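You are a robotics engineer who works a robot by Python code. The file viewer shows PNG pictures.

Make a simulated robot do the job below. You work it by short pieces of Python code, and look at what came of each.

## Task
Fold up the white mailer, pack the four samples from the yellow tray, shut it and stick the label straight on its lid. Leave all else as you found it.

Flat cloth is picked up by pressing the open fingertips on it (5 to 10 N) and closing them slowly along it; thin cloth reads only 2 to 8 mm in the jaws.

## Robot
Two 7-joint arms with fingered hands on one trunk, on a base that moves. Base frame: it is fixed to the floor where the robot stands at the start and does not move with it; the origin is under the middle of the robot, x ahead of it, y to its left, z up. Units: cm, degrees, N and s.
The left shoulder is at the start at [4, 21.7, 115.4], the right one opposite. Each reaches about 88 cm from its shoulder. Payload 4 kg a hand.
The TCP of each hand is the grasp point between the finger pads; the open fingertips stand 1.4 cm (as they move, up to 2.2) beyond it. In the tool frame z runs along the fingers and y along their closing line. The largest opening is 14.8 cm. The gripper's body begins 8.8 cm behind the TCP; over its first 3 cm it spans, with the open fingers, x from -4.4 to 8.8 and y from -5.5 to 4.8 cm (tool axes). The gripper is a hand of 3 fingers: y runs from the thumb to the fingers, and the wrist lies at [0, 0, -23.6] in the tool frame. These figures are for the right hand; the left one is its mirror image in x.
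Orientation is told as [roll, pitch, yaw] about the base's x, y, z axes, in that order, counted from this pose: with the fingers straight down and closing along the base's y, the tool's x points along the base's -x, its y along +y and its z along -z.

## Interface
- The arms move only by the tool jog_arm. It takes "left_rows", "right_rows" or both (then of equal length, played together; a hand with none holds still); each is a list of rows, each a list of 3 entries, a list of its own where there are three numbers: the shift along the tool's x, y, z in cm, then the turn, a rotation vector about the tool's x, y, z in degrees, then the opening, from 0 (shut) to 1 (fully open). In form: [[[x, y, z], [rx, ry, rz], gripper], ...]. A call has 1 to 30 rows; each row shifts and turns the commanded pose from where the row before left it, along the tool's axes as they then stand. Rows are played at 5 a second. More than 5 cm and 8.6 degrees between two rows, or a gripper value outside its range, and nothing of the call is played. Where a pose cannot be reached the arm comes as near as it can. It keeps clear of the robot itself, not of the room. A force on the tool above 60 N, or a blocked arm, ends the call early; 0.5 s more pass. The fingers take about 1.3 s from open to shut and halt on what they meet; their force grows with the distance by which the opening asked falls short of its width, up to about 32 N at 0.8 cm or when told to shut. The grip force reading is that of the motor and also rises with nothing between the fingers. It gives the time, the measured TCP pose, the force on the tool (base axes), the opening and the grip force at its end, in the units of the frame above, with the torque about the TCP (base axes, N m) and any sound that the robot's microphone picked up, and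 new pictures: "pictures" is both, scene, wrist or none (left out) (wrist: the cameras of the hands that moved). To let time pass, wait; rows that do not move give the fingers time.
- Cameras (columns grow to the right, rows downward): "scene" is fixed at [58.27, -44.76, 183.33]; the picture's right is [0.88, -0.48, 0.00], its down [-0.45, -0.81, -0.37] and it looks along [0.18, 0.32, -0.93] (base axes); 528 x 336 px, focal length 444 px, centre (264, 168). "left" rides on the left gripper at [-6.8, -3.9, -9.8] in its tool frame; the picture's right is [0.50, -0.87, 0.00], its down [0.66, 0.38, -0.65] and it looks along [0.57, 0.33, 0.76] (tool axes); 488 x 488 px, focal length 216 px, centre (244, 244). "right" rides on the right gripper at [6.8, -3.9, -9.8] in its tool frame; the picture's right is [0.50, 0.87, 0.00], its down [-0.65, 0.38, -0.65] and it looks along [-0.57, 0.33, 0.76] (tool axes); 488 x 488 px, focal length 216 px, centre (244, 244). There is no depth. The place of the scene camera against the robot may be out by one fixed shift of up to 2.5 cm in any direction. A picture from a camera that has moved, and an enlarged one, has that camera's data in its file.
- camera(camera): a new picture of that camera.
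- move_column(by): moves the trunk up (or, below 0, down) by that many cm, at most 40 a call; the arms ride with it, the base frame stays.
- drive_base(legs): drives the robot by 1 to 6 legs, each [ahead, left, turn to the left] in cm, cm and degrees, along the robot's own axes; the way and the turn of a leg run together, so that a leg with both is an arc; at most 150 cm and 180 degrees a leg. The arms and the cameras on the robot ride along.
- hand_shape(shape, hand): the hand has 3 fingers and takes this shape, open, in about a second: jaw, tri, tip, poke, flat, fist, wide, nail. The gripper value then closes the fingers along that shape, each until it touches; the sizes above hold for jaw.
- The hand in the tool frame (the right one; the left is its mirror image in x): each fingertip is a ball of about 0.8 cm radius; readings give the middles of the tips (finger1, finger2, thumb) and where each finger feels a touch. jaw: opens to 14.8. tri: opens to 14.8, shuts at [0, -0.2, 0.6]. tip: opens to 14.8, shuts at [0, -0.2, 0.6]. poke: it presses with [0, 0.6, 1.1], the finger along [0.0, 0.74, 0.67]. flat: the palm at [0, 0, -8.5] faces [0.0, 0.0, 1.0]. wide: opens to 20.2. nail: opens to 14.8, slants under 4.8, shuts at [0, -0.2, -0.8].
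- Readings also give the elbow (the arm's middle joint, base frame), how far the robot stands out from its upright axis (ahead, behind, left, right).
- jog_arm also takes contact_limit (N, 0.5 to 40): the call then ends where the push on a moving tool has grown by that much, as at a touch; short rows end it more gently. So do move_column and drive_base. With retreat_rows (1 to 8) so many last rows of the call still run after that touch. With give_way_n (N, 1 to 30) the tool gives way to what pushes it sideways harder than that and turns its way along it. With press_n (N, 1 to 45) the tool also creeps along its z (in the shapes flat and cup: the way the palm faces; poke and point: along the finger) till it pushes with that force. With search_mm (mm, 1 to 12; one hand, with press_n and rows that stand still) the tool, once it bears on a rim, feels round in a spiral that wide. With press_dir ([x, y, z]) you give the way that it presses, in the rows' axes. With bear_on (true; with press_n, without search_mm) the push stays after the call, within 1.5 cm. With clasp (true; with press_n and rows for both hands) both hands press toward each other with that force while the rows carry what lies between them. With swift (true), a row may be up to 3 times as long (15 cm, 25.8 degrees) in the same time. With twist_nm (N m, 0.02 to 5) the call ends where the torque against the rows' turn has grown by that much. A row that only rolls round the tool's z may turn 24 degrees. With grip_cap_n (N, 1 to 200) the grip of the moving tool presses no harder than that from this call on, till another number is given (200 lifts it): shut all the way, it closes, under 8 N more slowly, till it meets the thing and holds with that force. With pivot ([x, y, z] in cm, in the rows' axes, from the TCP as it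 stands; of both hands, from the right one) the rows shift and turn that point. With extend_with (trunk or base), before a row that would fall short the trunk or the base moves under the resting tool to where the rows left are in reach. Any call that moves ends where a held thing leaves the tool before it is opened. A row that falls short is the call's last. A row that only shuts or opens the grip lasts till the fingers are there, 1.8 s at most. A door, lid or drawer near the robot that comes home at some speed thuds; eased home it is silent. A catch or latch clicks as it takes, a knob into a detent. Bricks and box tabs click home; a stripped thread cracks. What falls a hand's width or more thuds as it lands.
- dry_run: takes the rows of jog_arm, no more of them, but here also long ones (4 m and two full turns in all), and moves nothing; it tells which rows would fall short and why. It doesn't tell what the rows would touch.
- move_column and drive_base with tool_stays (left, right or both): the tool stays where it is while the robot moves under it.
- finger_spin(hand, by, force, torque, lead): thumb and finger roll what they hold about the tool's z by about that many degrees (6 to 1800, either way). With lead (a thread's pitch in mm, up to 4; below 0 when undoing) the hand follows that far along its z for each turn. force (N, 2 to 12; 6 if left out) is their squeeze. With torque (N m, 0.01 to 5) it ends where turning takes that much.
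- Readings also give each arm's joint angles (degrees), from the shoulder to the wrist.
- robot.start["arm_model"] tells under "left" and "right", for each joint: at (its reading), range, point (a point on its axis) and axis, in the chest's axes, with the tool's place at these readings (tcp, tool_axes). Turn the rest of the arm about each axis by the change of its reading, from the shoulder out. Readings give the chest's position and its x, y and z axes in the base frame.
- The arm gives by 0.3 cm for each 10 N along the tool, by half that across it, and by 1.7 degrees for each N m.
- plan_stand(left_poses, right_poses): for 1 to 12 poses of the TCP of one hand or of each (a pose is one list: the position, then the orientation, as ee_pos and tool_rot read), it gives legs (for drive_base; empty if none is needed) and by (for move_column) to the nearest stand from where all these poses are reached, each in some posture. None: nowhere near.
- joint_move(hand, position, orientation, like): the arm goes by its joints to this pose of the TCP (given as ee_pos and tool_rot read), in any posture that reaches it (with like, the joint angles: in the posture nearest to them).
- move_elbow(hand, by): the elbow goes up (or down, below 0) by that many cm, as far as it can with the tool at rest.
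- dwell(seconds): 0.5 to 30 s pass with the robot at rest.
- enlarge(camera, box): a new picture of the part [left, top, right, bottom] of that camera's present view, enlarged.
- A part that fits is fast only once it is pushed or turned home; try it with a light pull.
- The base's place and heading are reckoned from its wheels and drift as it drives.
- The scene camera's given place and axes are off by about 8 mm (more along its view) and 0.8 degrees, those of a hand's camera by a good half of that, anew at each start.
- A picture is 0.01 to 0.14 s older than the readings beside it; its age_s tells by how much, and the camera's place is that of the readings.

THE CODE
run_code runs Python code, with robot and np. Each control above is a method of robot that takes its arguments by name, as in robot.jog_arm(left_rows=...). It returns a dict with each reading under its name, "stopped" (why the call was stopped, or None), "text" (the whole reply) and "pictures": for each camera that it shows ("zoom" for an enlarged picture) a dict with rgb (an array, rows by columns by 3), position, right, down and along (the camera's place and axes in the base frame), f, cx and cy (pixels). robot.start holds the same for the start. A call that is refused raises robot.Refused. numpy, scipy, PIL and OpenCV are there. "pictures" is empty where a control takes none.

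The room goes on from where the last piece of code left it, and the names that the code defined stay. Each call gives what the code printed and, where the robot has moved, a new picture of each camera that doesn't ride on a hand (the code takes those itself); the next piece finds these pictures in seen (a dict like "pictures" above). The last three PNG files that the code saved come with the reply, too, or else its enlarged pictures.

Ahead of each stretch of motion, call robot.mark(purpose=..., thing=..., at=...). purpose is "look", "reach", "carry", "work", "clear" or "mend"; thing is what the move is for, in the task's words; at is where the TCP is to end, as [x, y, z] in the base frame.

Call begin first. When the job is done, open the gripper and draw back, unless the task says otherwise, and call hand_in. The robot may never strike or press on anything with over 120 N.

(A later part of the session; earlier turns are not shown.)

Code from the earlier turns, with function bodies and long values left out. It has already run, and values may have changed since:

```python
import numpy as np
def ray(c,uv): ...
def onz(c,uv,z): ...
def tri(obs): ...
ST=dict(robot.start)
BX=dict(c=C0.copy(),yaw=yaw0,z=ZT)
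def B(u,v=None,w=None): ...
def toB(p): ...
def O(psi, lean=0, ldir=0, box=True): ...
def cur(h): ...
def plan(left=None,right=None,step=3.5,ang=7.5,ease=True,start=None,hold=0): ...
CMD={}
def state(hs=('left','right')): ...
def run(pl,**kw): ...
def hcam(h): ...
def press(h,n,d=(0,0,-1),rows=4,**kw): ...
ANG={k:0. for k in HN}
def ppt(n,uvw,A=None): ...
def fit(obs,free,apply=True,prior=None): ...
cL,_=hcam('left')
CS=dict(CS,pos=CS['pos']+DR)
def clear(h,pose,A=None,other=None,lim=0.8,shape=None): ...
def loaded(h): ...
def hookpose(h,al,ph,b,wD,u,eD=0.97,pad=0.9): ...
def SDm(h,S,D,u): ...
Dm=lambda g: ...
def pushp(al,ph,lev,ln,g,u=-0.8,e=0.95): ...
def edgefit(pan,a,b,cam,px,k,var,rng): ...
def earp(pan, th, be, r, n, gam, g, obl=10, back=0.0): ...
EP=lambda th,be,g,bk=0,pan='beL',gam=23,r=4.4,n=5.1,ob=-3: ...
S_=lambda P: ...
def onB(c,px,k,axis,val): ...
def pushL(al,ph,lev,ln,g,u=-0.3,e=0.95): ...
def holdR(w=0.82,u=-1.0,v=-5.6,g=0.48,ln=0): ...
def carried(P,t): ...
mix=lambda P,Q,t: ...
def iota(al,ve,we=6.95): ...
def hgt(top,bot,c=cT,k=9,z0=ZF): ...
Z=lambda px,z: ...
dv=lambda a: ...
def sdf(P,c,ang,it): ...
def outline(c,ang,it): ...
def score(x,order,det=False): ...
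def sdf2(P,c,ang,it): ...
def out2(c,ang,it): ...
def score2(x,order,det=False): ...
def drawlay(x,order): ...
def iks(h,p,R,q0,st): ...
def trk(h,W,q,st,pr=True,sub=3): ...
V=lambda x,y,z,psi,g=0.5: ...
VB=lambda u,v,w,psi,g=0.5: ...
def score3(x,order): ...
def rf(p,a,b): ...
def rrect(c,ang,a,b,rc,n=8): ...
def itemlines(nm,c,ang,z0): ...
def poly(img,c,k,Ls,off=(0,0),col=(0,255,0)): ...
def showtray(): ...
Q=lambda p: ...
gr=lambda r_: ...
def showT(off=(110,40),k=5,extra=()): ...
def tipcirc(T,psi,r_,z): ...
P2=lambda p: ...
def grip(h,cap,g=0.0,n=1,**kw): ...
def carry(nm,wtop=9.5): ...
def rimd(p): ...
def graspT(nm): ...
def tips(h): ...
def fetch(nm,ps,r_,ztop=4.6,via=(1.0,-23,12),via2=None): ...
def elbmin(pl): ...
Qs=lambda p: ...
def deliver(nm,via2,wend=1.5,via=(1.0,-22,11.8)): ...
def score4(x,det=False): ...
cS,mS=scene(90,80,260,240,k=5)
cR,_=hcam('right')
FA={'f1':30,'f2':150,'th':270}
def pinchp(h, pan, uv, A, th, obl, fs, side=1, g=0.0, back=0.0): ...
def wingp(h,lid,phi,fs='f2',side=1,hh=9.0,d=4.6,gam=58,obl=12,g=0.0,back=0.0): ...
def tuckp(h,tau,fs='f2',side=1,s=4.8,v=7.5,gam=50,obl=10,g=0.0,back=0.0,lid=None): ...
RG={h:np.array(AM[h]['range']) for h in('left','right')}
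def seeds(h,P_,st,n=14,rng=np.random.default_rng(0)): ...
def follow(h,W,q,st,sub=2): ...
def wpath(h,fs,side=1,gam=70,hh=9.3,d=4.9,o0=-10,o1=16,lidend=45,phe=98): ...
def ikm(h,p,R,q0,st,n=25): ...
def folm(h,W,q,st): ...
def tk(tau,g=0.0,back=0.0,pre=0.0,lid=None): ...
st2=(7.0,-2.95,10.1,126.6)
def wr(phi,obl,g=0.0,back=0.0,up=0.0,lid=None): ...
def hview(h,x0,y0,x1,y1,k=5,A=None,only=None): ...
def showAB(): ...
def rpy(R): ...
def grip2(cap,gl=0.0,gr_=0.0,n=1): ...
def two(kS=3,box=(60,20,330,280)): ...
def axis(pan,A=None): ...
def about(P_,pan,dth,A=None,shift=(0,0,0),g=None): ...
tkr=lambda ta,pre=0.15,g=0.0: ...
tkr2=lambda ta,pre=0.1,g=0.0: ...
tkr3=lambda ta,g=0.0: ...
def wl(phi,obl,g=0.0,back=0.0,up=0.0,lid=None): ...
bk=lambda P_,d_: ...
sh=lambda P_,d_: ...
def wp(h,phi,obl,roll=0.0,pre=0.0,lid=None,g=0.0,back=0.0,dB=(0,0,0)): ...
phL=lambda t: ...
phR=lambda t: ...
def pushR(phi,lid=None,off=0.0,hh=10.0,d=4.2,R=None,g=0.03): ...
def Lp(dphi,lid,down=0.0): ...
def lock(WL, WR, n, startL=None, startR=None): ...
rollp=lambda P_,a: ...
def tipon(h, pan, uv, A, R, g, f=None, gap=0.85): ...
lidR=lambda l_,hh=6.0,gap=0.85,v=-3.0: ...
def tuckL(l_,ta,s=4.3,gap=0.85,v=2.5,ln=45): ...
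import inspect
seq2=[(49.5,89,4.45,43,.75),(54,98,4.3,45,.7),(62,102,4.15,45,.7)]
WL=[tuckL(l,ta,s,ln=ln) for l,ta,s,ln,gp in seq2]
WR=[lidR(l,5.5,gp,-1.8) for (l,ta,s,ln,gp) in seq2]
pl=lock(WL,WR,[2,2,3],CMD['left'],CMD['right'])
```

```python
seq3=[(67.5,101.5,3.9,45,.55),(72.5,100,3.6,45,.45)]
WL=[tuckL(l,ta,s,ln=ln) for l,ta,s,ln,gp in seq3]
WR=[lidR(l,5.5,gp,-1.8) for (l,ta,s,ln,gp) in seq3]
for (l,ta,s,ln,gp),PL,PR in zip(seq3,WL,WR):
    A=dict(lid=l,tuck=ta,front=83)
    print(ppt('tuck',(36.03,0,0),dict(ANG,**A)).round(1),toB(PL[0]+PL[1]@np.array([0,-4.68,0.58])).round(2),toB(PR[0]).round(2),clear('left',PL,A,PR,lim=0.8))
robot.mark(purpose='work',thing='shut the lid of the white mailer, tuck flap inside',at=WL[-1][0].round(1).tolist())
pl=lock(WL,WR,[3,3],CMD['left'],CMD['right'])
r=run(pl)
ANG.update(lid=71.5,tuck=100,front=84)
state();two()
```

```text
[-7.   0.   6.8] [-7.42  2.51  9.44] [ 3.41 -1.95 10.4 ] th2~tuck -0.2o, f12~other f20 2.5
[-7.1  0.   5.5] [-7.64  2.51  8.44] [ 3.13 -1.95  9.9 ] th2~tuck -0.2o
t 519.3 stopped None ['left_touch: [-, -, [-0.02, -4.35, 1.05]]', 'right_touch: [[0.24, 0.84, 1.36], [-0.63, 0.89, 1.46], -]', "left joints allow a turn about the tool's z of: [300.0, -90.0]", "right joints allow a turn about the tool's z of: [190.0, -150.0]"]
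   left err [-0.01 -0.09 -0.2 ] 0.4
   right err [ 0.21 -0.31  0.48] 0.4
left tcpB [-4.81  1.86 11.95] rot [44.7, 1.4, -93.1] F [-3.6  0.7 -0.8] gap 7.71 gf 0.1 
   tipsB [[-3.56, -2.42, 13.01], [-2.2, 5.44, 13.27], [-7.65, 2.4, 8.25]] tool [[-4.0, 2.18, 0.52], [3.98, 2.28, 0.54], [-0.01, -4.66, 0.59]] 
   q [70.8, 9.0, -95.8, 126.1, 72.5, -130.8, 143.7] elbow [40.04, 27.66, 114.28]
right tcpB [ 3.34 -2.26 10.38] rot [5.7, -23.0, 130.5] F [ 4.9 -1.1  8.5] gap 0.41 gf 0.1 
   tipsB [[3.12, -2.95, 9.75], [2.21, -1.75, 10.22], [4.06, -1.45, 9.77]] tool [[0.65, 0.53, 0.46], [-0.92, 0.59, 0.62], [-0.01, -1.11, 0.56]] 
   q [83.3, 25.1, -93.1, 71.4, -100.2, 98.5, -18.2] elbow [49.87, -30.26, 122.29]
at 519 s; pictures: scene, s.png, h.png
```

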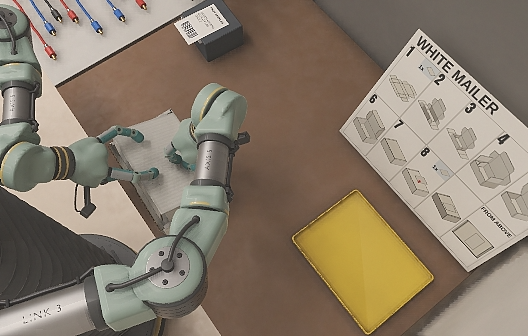

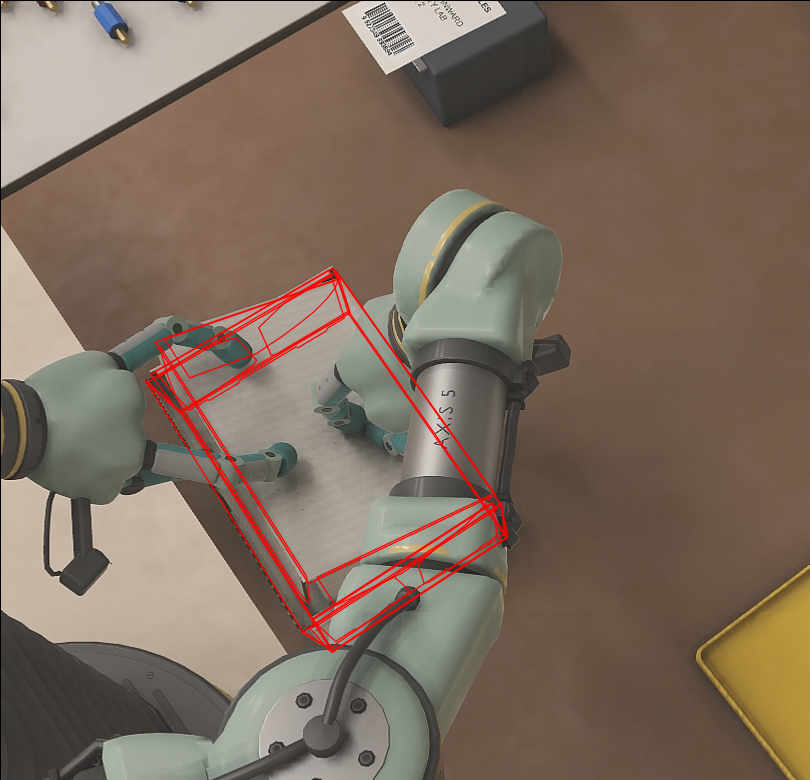

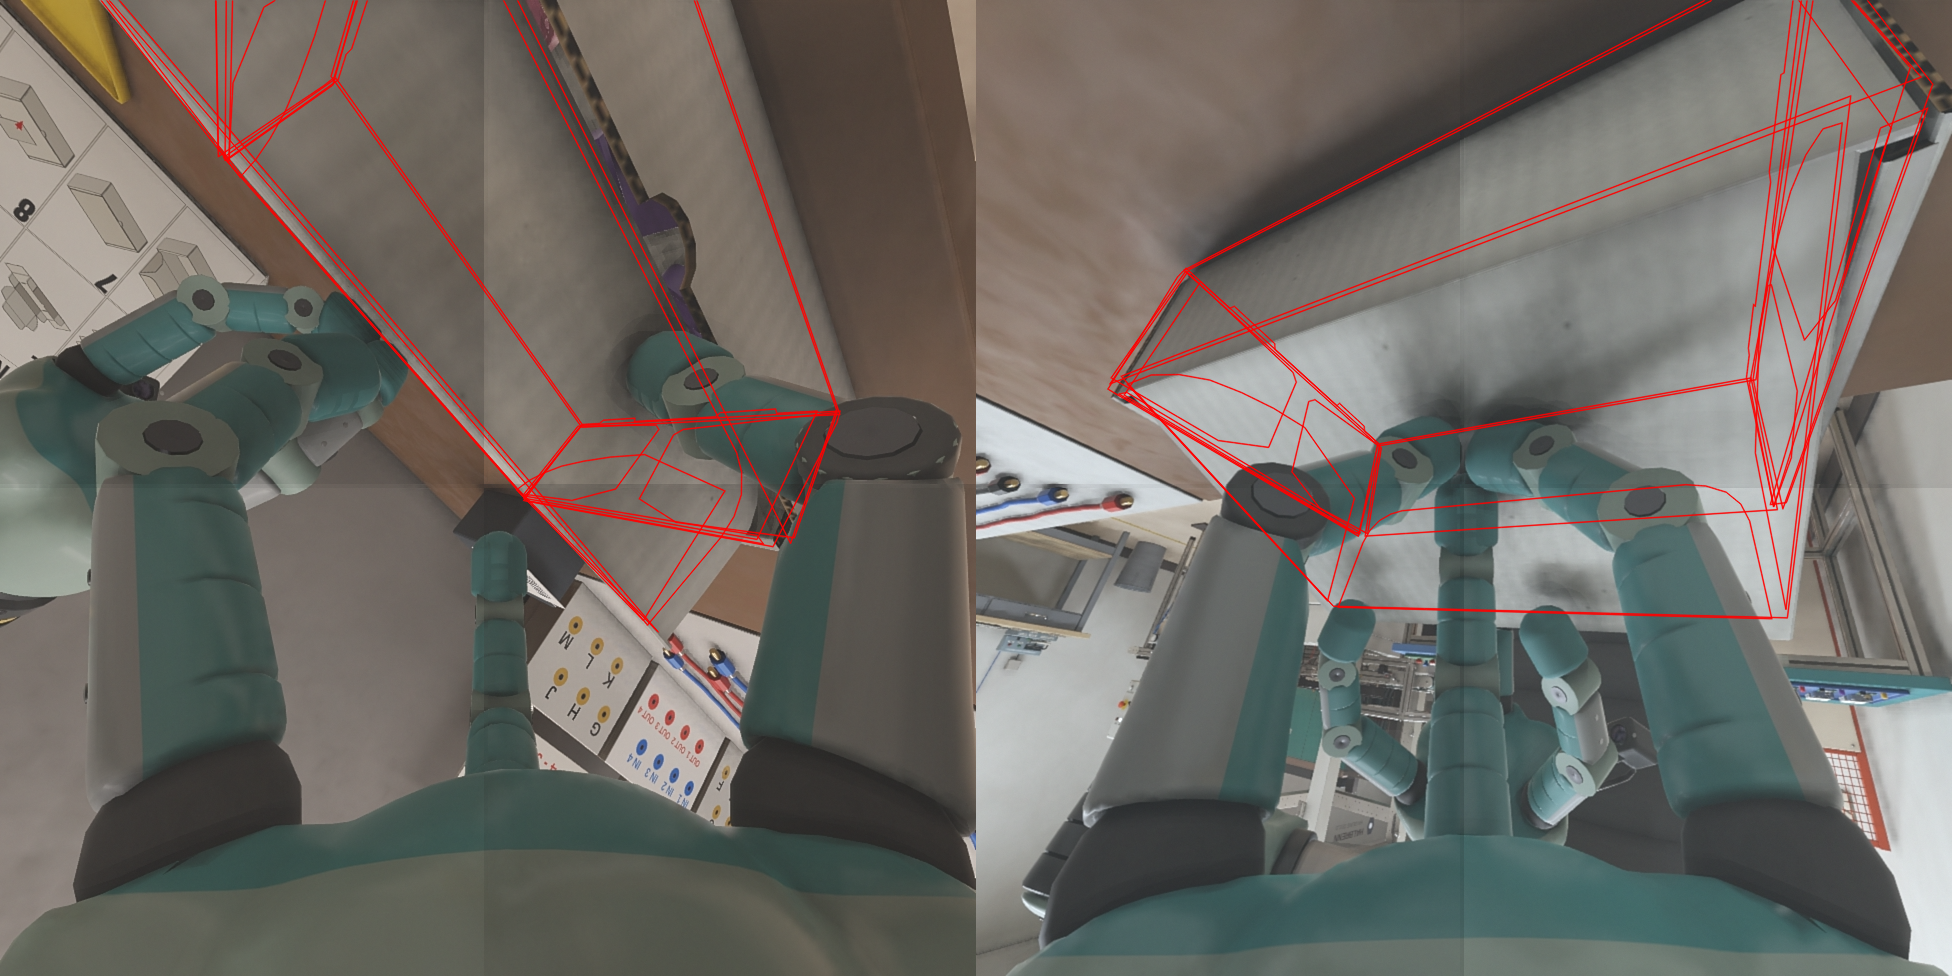

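```python
obs=[('lid',(29.57,10.9),cL,(668,640),2),('lid',(29.57,-10.9),cR,(1790-976,638),2),('lid',(14.64,-11.5),cR,(1920-976,130),2),('lid',(14.64,11.5),cR,(1120-976,392),2),('lid',(29.57,-10.9),cS,(307,580),3),('lid',(29.57,10.9),cS,(157,338),3)]
print(cS.keys(),cS['cx'],cS['cy'])
fit(obs,['back','lid'],apply=False)
# tuck tip line from the left camera
for px in [(527,0),(610,160),(642,218),(690,325)]:
    d=ray(cL,np.array(px)/2);o=cL['pos']
    print(px,[toB(o+d*(BX['z']+w-o[2])/d[2]).round(2) for w in (5.5,6.5,7.2)])
for px in [(548,0),(640,195),(705,335)]:
    print('rim',px,toB(onz(cL,np.array(px)/2,BX['z']+7.1)).round(2))
print(toB(cL['pos']).round(1))
from PIL import Image
c2,m=hview('left',230,0,420,340,4)
print(type(m))
(m if isinstance(m,Image.Image) else Image.fromarray(m)).save('z.png')
```

```text
dict_keys(['pos', 'R', 'f', 'cx', 'cy']) 204.0 148.0
{'back': np.float64(91.87), 'lid': np.float64(65.59)} res cm [0.45 0.39 0.72 0.21 0.49 0.72]
(527, 0) [array([-7.42, -5.46,  5.5 ]), array([-8.18, -5.25,  6.5 ]), array([-8.71, -5.11,  7.2 ])]
(610, 160) [array([-7.52, -2.01,  5.5 ]), array([-8.27, -2.12,  6.5 ]), array([-8.79, -2.19,  7.2 ])]
(642, 218) [array([-7.61, -0.45,  5.5 ]), array([-8.35, -0.7 ,  6.5 ]), array([-8.86, -0.88,  7.2 ])]
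(690, 325) [array([-7.49,  2.87,  5.5 ]), array([-8.24,  2.31,  6.5 ]), array([-8.77,  1.92,  7.2 ])]
rim (548, 0) [-8.99 -4.86  7.1 ]
rim (640, 195) [-8.98 -1.28  7.1 ]
rim (705, 335) [-8.94  2.35  7.1 ]
[-15.6  -3.2  16.3]
<class 'numpy.ndarray'>
at 519 s; pictures: z.png
```

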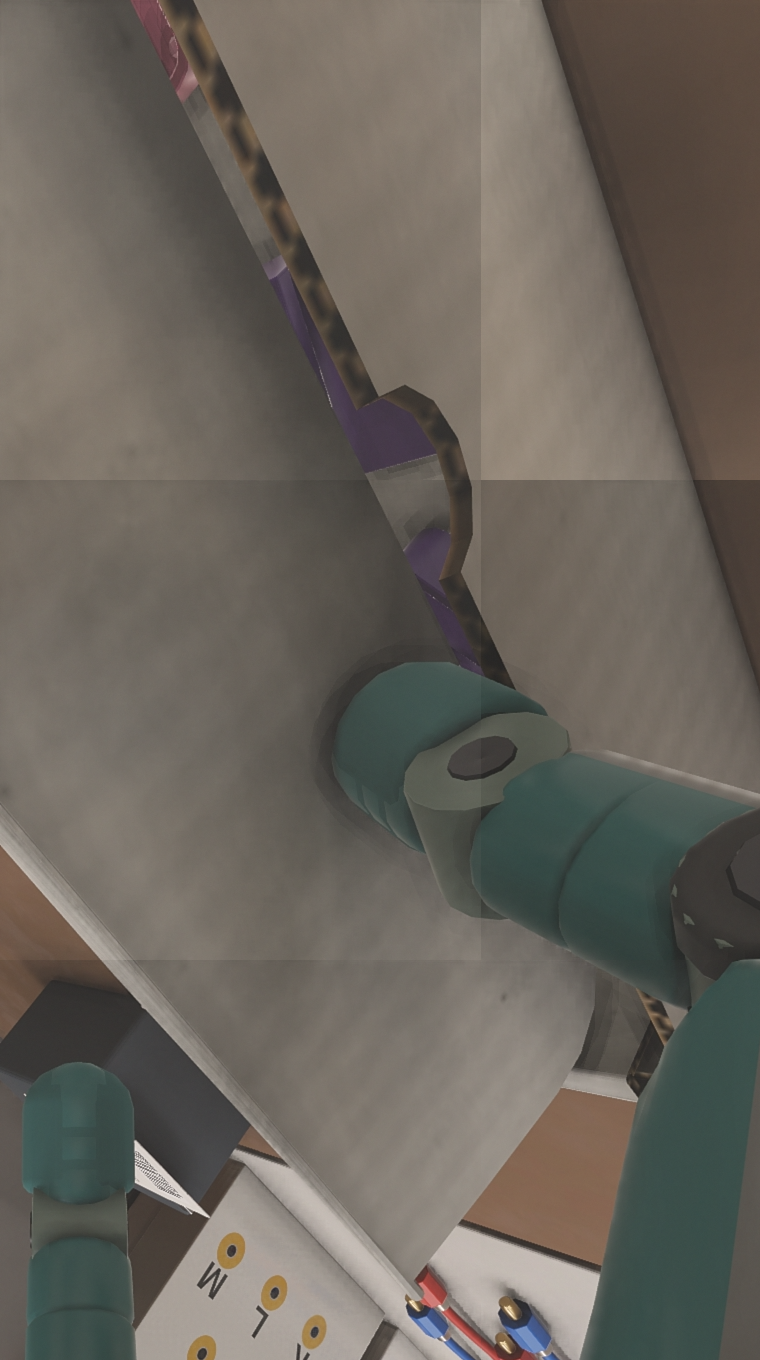

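```python
ANG.update(back=91.9,lid=66,tuck=102,front=83)
print(FA)
def lidL(bk_,l_,ln,psi=268,s=13.3,v=-3.6,gap=0.85,g=0.52):return tipon('left','lid',(14.64+s,v),dict(back=bk_,lid=l_),O(psi,ln,176),g,f='f1',gap=gap)
sq=[(91.9,66,38,263,12.4,-2.8,1.25),(91.5,66.5,30,266,13.1,-3.3,0.95),(90.5,73,26,268,13.3,-3.6,0.8),(90,80,24,269,13.3,-3.6,0.8),(90,86,24,269,13.3,-3.6,0.8),(90,90,24,269,13.3,-3.6,0.8)]
WL=[lidL(b_,l_,ln,psi,s,v,gp) for b_,l_,ln,psi,s,v,gp in sq]
c0=cur('left')
def tipsof(P,h='left'):
    r_=0.65+7.6*P[2];m_=1 if h=='right' else -1
    return np.array([toB(P[0]+P[1]@np.array([m_*r_*np.cos(np.radians(a)),r_*np.sin(np.radians(a)),0.57])) for a in FA.values()])
print(tipsof(c0).round(1).tolist())
o=folm('left',WL,np.array(ST['left_joint angles'],float),st2)
for s_,P,(q,e,pts,m) in zip(sq,WL,o):
    print(tipsof(P).round(1).tolist(),q.round(0),round(e,2),m.min().round(),clear('left',P,dict(back=s_[0],lid=s_[1],tuck=92),cur('right'),lim=0.8))
print(RG['left'])
```

```text
{'f1': 30, 'f2': 150, 'th': 270}
[[-3.4, -2.4, 13.1], [-2.2, 5.4, 13.3], [-7.6, 2.4, 8.3]]
[[-3.6, -2.8, 12.7], [-2.7, 5.1, 13.0], [-8.6, 1.9, 8.6]] [  73.    7.  -93.  121.   83. -131.  145.] 0.0 23.0 th2~front 0.7i, f12~lid 0.2o, th2~tuck -0.3o
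[[-4.3, -3.3, 12.7], [-3.8, 4.7, 12.7], [-10.0, 1.1, 9.2]] [  74.    6.  -90.  118.   91. -128.  145.] 0.0 26.0 f12~lid -0.1o
[[-4.9, -3.6, 11.4], [-4.6, 4.4, 11.3], [-11.0, 0.6, 8.3]] [  74.    5.  -90.  116.   93. -125.  145.] 0.0 27.0 f22~lid -0.2o
[[-5.3, -3.6, 10.0], [-5.1, 4.4, 9.8], [-11.5, 0.5, 7.1]] [  72.    5.  -90.  115.   93. -124.  144.] 0.0 28.0 f22~lid -0.3o
[[-5.6, -3.6, 8.6], [-5.4, 4.4, 8.4], [-11.8, 0.5, 5.7]] [  71.    5.  -91.  115.   90. -123.  144.] 0.0 28.0 f22~lid -0.4o
[[-5.7, -3.6, 7.7], [-5.5, 4.4, 7.5], [-11.9, 0.5, 4.8]] [  70.    5.  -92.  115.   89. -122.  143.] 0.0 28.0 f22~lid -0.4o
[[ -66.  170.]
 [ -23.  147.]
 [-147.  147.]
 [   2.  144.]
 [-164.  164.]
 [-164.  164.]
 [-172.  172.]]
at 519 s; pictures: none, as the robot has not moved
```

```python
robot.mark(purpose='work',thing='press the lid of the white mailer down',at=WL[3][0].round(1).tolist())
pl=lock(WL[:4],None,[2,2,3,3],CMD['left'])
r=run(pl,contact_limit=14)
ANG.update(back=90,lid=79.5,tuck=92,front=84)
state();two()
```

```text
t 522.0 stopped None ['left_touch: [-, [4.37, 2.1, 1.5], -]', 'right_touch: [[1.48, 0.39, 1.62], -, -]', "left joints allow a turn about the tool's z of: [320.0, -20.0]"]
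   left err [ 0.03 -0.14  0.05] 0.3
left tcpB [-7.53  0.29  9.54] rot [24.2, -1.2, -85.4] F [1.2 1.1 1.5] gap 7.77 gf 0.0 
   tipsB [[-5.43, -3.76, 10.04], [-4.93, 4.39, 9.94], [-11.54, 0.33, 7.09]] tool [[-4.0, 2.18, 0.52], [4.16, 2.47, 0.57], [-0.01, -4.66, 0.59]] 
   q [72.0, 5.2, -90.0, 116.3, 93.1, -125.8, 145.7] elbow [41.22, 25.44, 115.39]
right tcpB [ 3.27 -2.12  9.9 ] rot [5.8, -23.2, 130.3] F [-0.6  0.1 -0.1] gap 0.5 gf 0.1 
   tipsB [[3.1, -3.39, 8.75], [2.14, -1.54, 9.79], [3.98, -1.31, 9.29]] tool [[1.33, 0.78, 0.76], [-0.98, 0.55, 0.6], [-0.01, -1.11, 0.56]] 
   q [82.7, 25.1, -93.2, 71.8, -100.4, 98.0, -17.8] elbow [50.14, -30.21, 122.14]
at 522 s; pictures: scene, s.png, h.png
```

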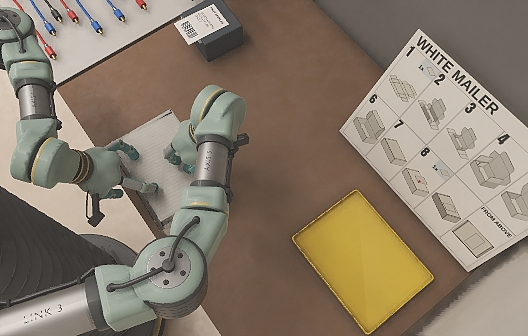

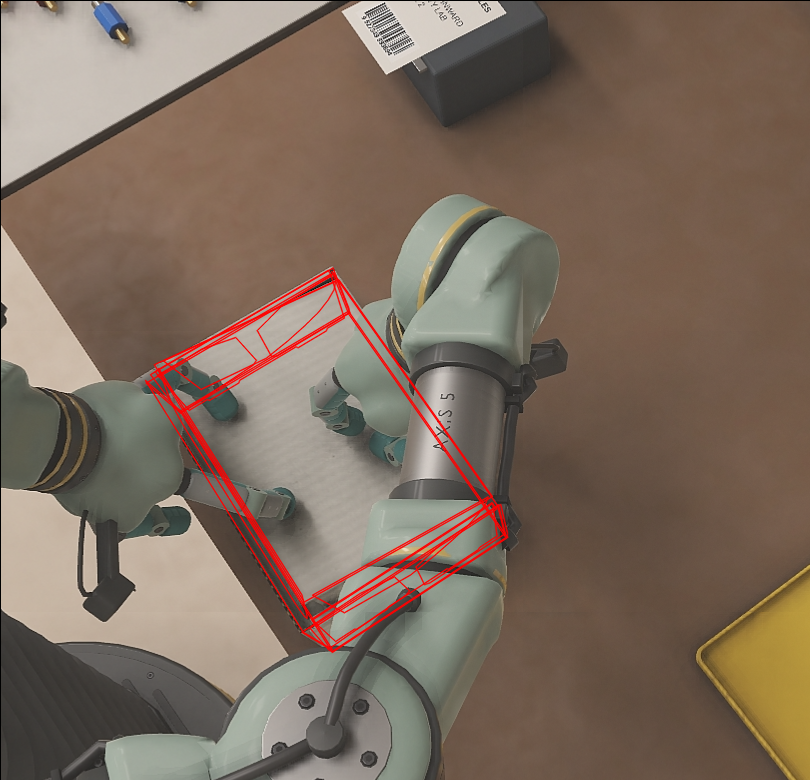

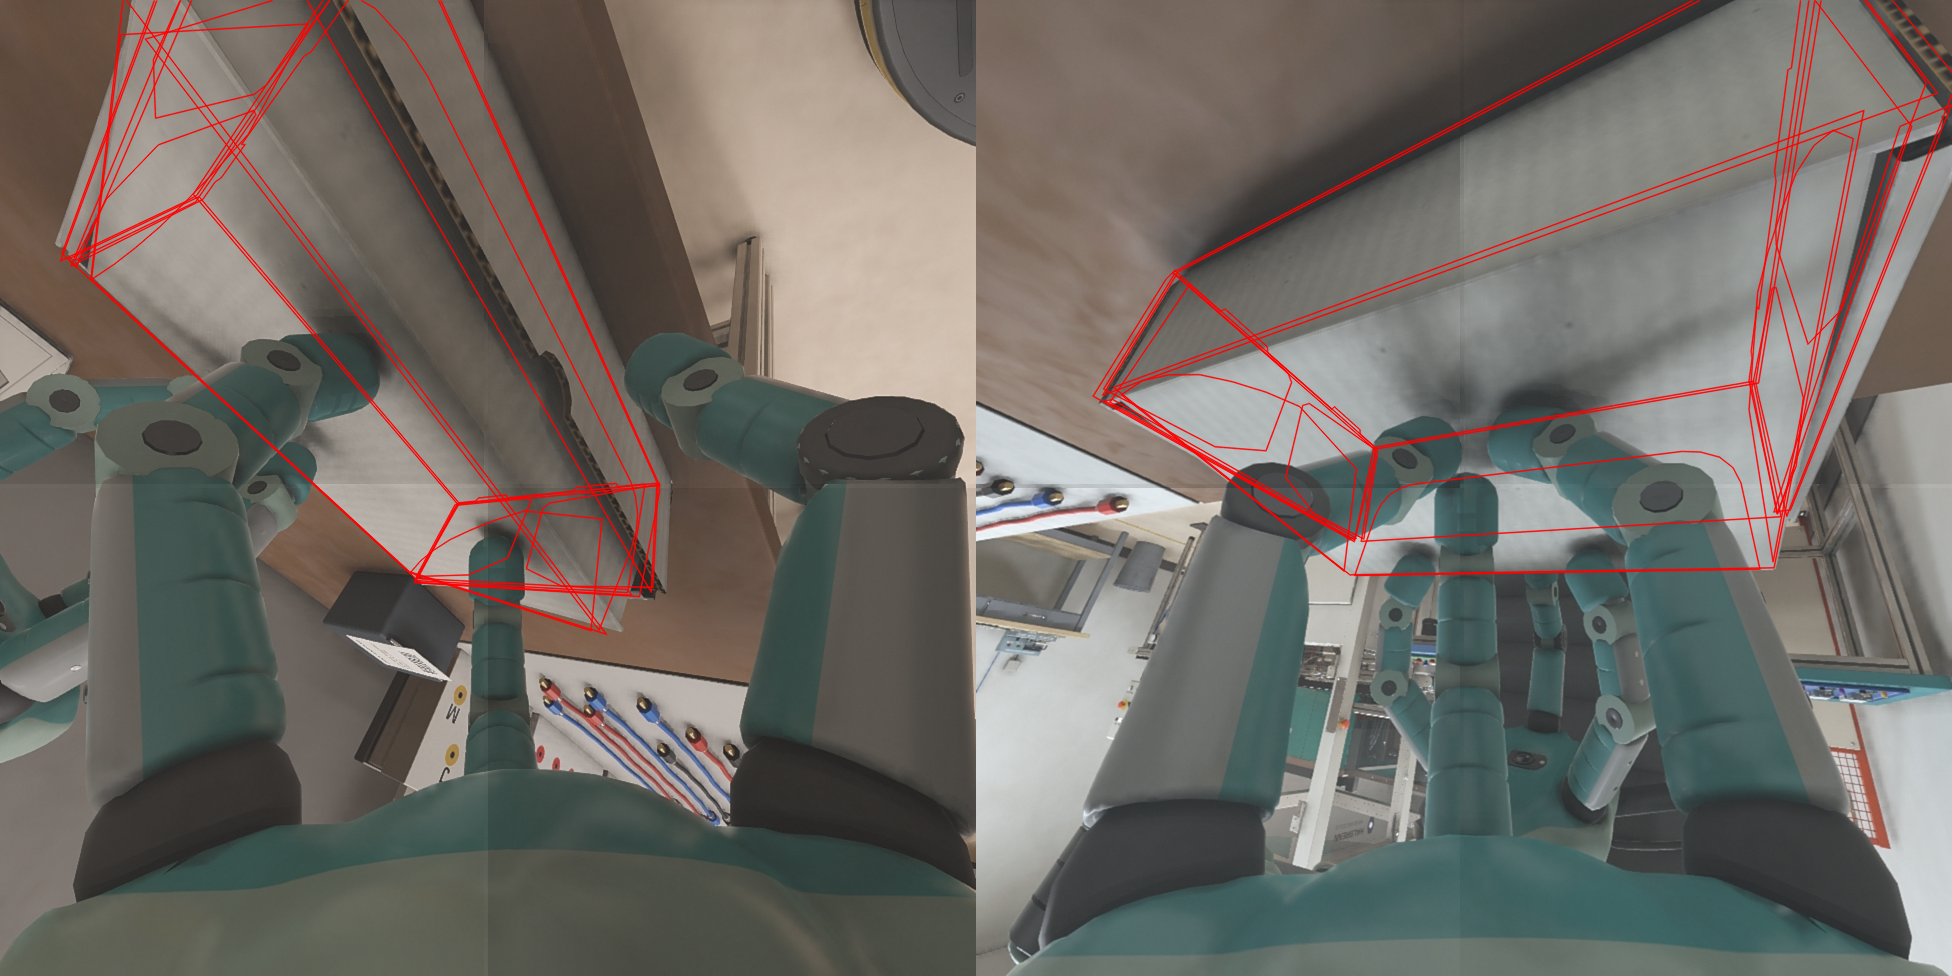

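```python
robot.mark(purpose='work',thing='press the lid of the white mailer home',at=WL[5][0].round(1).tolist())
pl=lock(WL[4:6],None,[3,3],CMD['left'])
r=run(pl,contact_limit=9)
state(('left',))
if not r['stopped']:
    r=press('left',10,rows=6)
ANG.update(back=90,lid=90,tuck=88,front=86)
state();two()
```

```text
t 523.8 stopped None ['left_touch: [-, [4.35, 1.85, 1.39], -]', "left joints allow a turn about the tool's z of: [310.0, -30.0]"]
   left err [-0.12 -0.07  0.14] 0.4
left tcpB [-8.01  0.36  7.33] rot [24.3, -1.0, -85.3] F [ 1.2 -0.   5. ] gap 7.67 gf 0.0 
   tipsB [[-5.91, -3.68, 7.82], [-5.6, 4.36, 7.69], [-12.02, 0.41, 4.87]] tool [[-4.0, 2.18, 0.52], [4.05, 2.29, 0.56], [-0.01, -4.66, 0.59]] 
   q [69.0, 5.3, -91.5, 115.5, 88.9, -124.8, 144.6] elbow [40.37, 25.34, 113.42]
t 525.7 stopped None ['left_mean force: [-1.76, -0.8, 9.16]', 'left_touch: [-, [4.33, 1.93, 1.54], -]', 'right_mean force: [0.05, -0.2, 0.14]', "left joints allow a turn about the tool's z of: [310.0, -30.0]"]
left tcpB [-8.07  0.33  7.35] rot [24.7, -0.6, -85.2] F [-3.4 -0.6 11.2] gap 7.69 gf 0.0 
   tipsB [[-5.96, -3.72, 7.83], [-5.6, 4.25, 7.77], [-12.05, 0.38, 4.87]] tool [[-4.0, 2.18, 0.52], [3.97, 2.35, 0.57], [-0.01, -4.66, 0.59]] 
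   q [69.2, 5.1, -91.8, 115.3, 89.0, -125.1, 145.0] elbow [40.35, 24.96, 113.47]
right tcpB [ 3.28 -1.96  9.97] rot [5.9, -23.2, 130.3] F [ 0.   0.3 -0.9] gap 0.44 gf 0.2 
   tipsB [[3.09, -2.86, 9.15], [2.15, -1.39, 9.86], [4.0, -1.15, 9.36]] tool [[0.9, 0.61, 0.57], [-0.98, 0.55, 0.6], [-0.01, -1.11, 0.56]] 
   q [82.7, 25.0, -93.2, 71.4, -100.3, 98.1, -18.0] elbow [50.16, -30.04, 122.19]
at 526 s; pictures: scene, s.png, h.png
```

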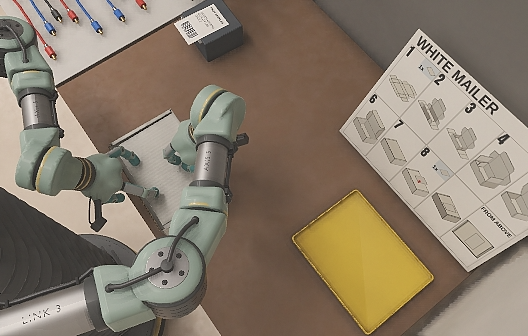

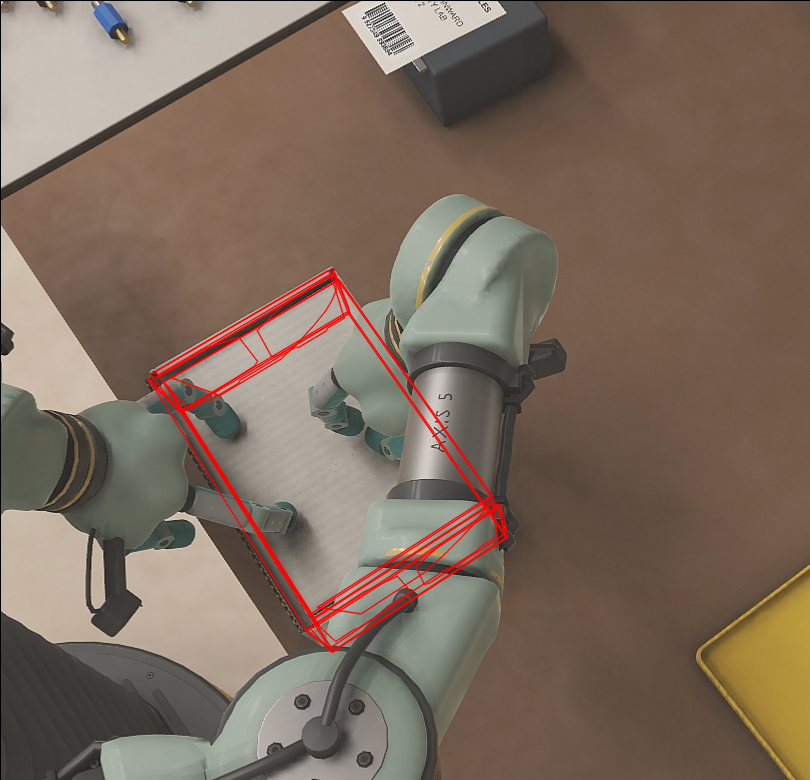

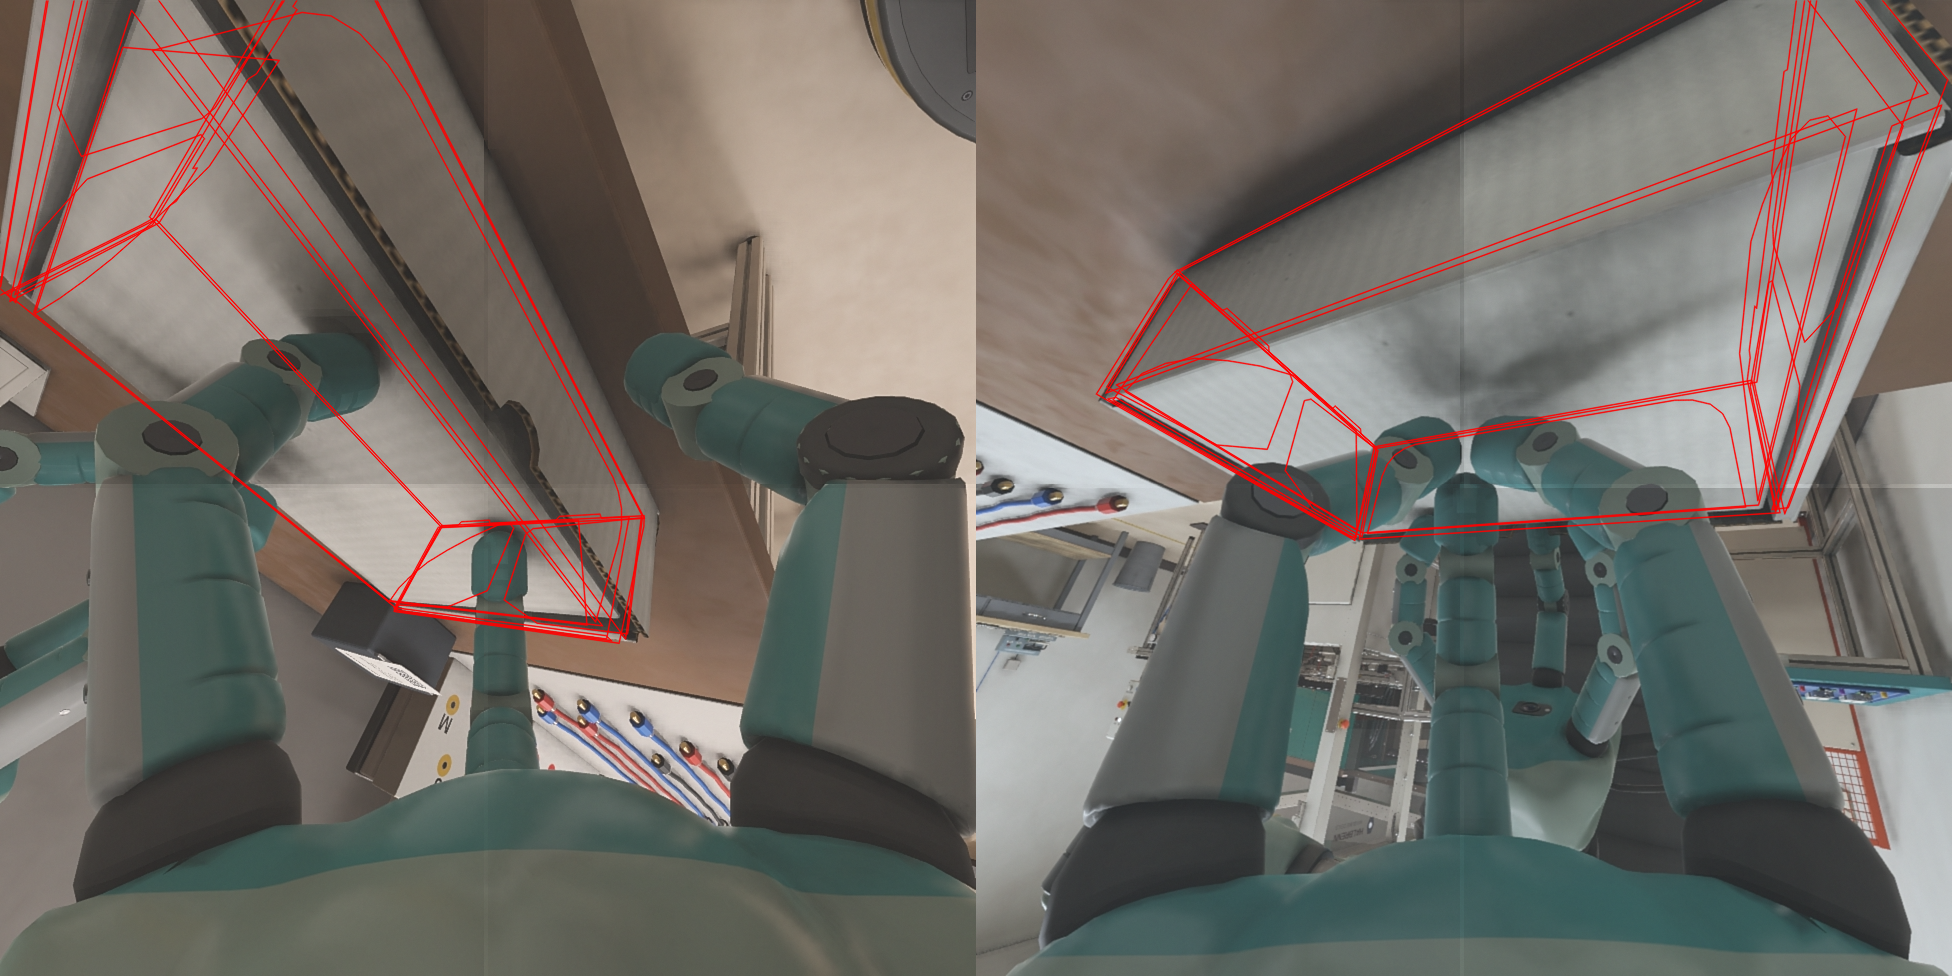

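```python
def sv(m,n):
    (m if isinstance(m,Image.Image) else Image.fromarray(m)).save(n)
z=robot.enlarge(camera='scene',box=[165,0,255,72]);sv(z['pictures']['zoom']['rgb'],'z1.png');zS=z['pictures']['zoom']
z=robot.enlarge(camera='left',box=[150,282,240,362]);sv(z['pictures']['zoom']['rgb'],'z2.png');zL=z['pictures']['zoom']
print({k:v for k,v in zS.items() if k!='rgb'},zS['rgb'].shape)
print({k:v for k,v in zL.items() if k!='rgb'},zL['rgb'].shape)
```

```text
{'position': array([ 58.27, -44.77, 183.33]), 'right': array([ 0.8754, -0.4834,  0.    ]), 'down': array([-0.4491, -0.8132, -0.3703]), 'along': array([ 0.179 ,  0.3242, -0.9289]), 'f': 2073.8, 'cx': 516.0, 'cy': 784.0, 'age_s': 0.047} (336, 528, 3)
{'position': array([ 41.68,  -9.41, 100.87]), 'right': array([-0.8257,  0.429 , -0.3661]), 'down': array([0.0168, 0.6676, 0.7443]), 'along': array([ 0.5638,  0.6085, -0.5585]), 'f': 1173.3, 'cx': 509.7, 'cy': -178.9, 'age_s': 0.029} (488, 488, 3)
at 526 s; pictures: z1.png, z2.png
```

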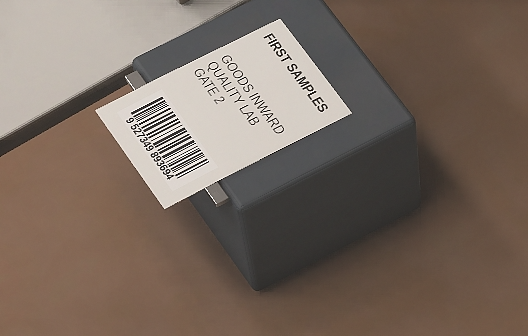

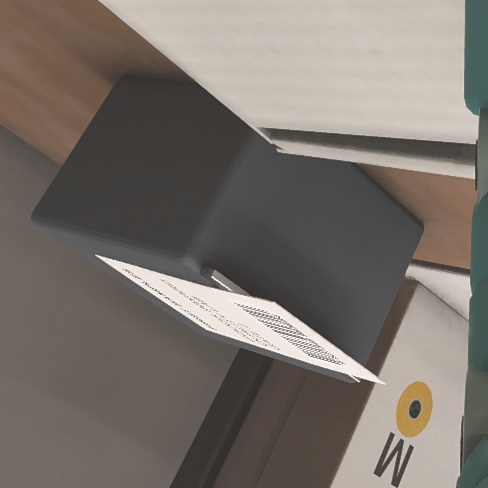

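```python
print(CS)
def zpx(z,px,f0,c0):return (np.array(px,float)-[z['cx'],z['cy']])*f0/z['f']+np.array(c0)
cL_,_=hcam('left')
print(cL_['f'],cL_['cx'],cL_['cy'])
S_=lambda px:(CS,zpx(zS,px,444.4,(264,168)));L_=lambda px:(cL_,zpx(zL,px,216.4,(244,244)))
LAB={}
for n,a,b in [('NL',(94,113),(386,384)),('NR',(164,209),(275,301)),('FR',(352,111),(95,255)),('FL',(281,18),(213,333)),('bodyNRtop',(238,206),(193,268)),('bodyFRtop',(415,120),(32,216)),('bodyNRbot',(255,290),(258,135)),('barR',(222,206),(203,272)),('bodyFRbot',(420,207),(120,75)),('bodyNLtop',(133,60),(357,382))]:
    X,e=tri([S_(a),L_(b)]);LAB[n]=X;print(n,X.round(2),np.round(e,2))
for a,b in (('NL','NR'),('NR','FR'),('FR','FL'),('FL','NL')):
    d=LAB[b]-LAB[a];print(a,b,np.linalg.norm(d).round(2),np.degrees(np.arctan2(d[1],d[0])).round(1))
for zz in (93.3,93.5):
    Q=[onz(CS,S_(a)[1],zz) for a in [(94,113),(164,209),(352,111),(281,18)]]
    print(np.round(Q,2).tolist(),[ (np.linalg.norm(Q[(i+1)%4]-Q[i]).round(2),np.degrees(np.arctan2(*(Q[(i+1)%4]-Q[i])[1::-1])).round(1)) for i in range(4)])
```

```text
{'pos': array([ 57.66590697, -43.47369202, 182.11458092]), 'R': array([[ 0.87539598, -0.4487469 ,  0.17974452],
       [-0.48340433, -0.81150386,  0.32830131],
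       [-0.00146082, -0.37428293, -0.92731341]]), 'f': 444.4, 'cx': 264.0, 'cy': 168.0}
216.4 244.0 244.0
NL [73.75 32.79 93.15] [0.19 0.19]
NR [74.42 25.41 93.03] [0.14 0.14]
FR [85.89 26.15 93.2 ] [0.11 0.11]
FL [85.28 33.89 93.13] [0.34 0.34]
bodyNRtop [77.83 23.89 93.01] [0.29 0.29]
bodyFRtop [88.68 24.26 92.85] [0.1 0.1]
bodyNRbot [77.32 22.76 87.62] [0.54 0.54]
barR [77.16 24.04 93.11] [0.12 0.12]
bodyFRbot [88.54 24.08 85.79] [0.08 0.08]
bodyNLtop [77.09 35.17 92.99] [0.22 0.22]
NL NR 7.41 -84.8
NR FR 11.49 3.7
FR FL 7.76 94.5
FL NL 11.58 -174.5
[[73.84, 32.48, 93.3], [74.45, 25.07, 93.3], [85.9, 25.96, 93.3], [85.39, 33.4, 93.3]] [(np.float64(7.44), np.float64(-85.3)), (np.float64(11.49), np.float64(4.4)), (np.float64(7.46), np.float64(93.9)), (np.float64(11.59), np.float64(-175.5))]
[[73.81, 32.31, 93.5], [74.41, 24.91, 93.5], [85.84, 25.8, 93.5], [85.33, 33.23, 93.5]] [(np.float64(7.42), np.float64(-85.3)), (np.float64(11.46), np.float64(4.4)), (np.float64(7.44), np.float64(93.9)), (np.float64(11.56), np.float64(-175.5))]
at 526 s; pictures: none, as the robot has not moved
```

```python
sL=loaded('left')['left']
P1=(B(-8.3,1.0,11.6),O(269,27,178),0.48)
robot.mark(purpose='clear',thing='lid of the white mailer',at=P1[0].round(1).tolist())
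pl=plan(left=[(B(-8.1,0.35,8.8),sL[1],0.52),P1],step=1.6,start={'left':sL})
r=run(pl)
state();two()
```

```text
t 528.0 stopped None ["left joints allow a turn about the tool's z of: [330.0, -20.0]"]
   left err [-0.03 -0.   -0.08] 1.2
left tcpB [-8.33  1.   11.52] rot [26.2, -1.3, -85.3] F [ 0.3 -0.3  1. ] gap 7.05 gf 0.0 
   tipsB [[-6.29, -2.74, 11.99], [-6.07, 4.67, 11.85], [-11.83, 1.02, 9.15]] tool [[-3.7, 2.08, 0.59], [3.72, 2.13, 0.58], [-0.01, -4.19, 0.58]] 
   q [76.0, 5.7, -91.8, 120.6, 95.1, -126.3, 150.7] elbow [41.45, 25.83, 117.78]
right tcpB [ 3.21 -2.16  9.92] rot [5.9, -23.2, 130.3] F [ 0.2 -0.7  0.2] gap 0.44 gf 0.1 
   tipsB [[3.02, -3.05, 9.1], [2.08, -1.58, 9.81], [3.93, -1.34, 9.31]] tool [[0.9, 0.61, 0.57], [-0.98, 0.55, 0.6], [-0.01, -1.11, 0.56]] 
   q [82.8, 25.1, -93.2, 71.8, -100.4, 98.0, -17.8] elbow [49.98, -30.29, 122.27]
at 528 s; pictures: scene, s.png, h.png
```

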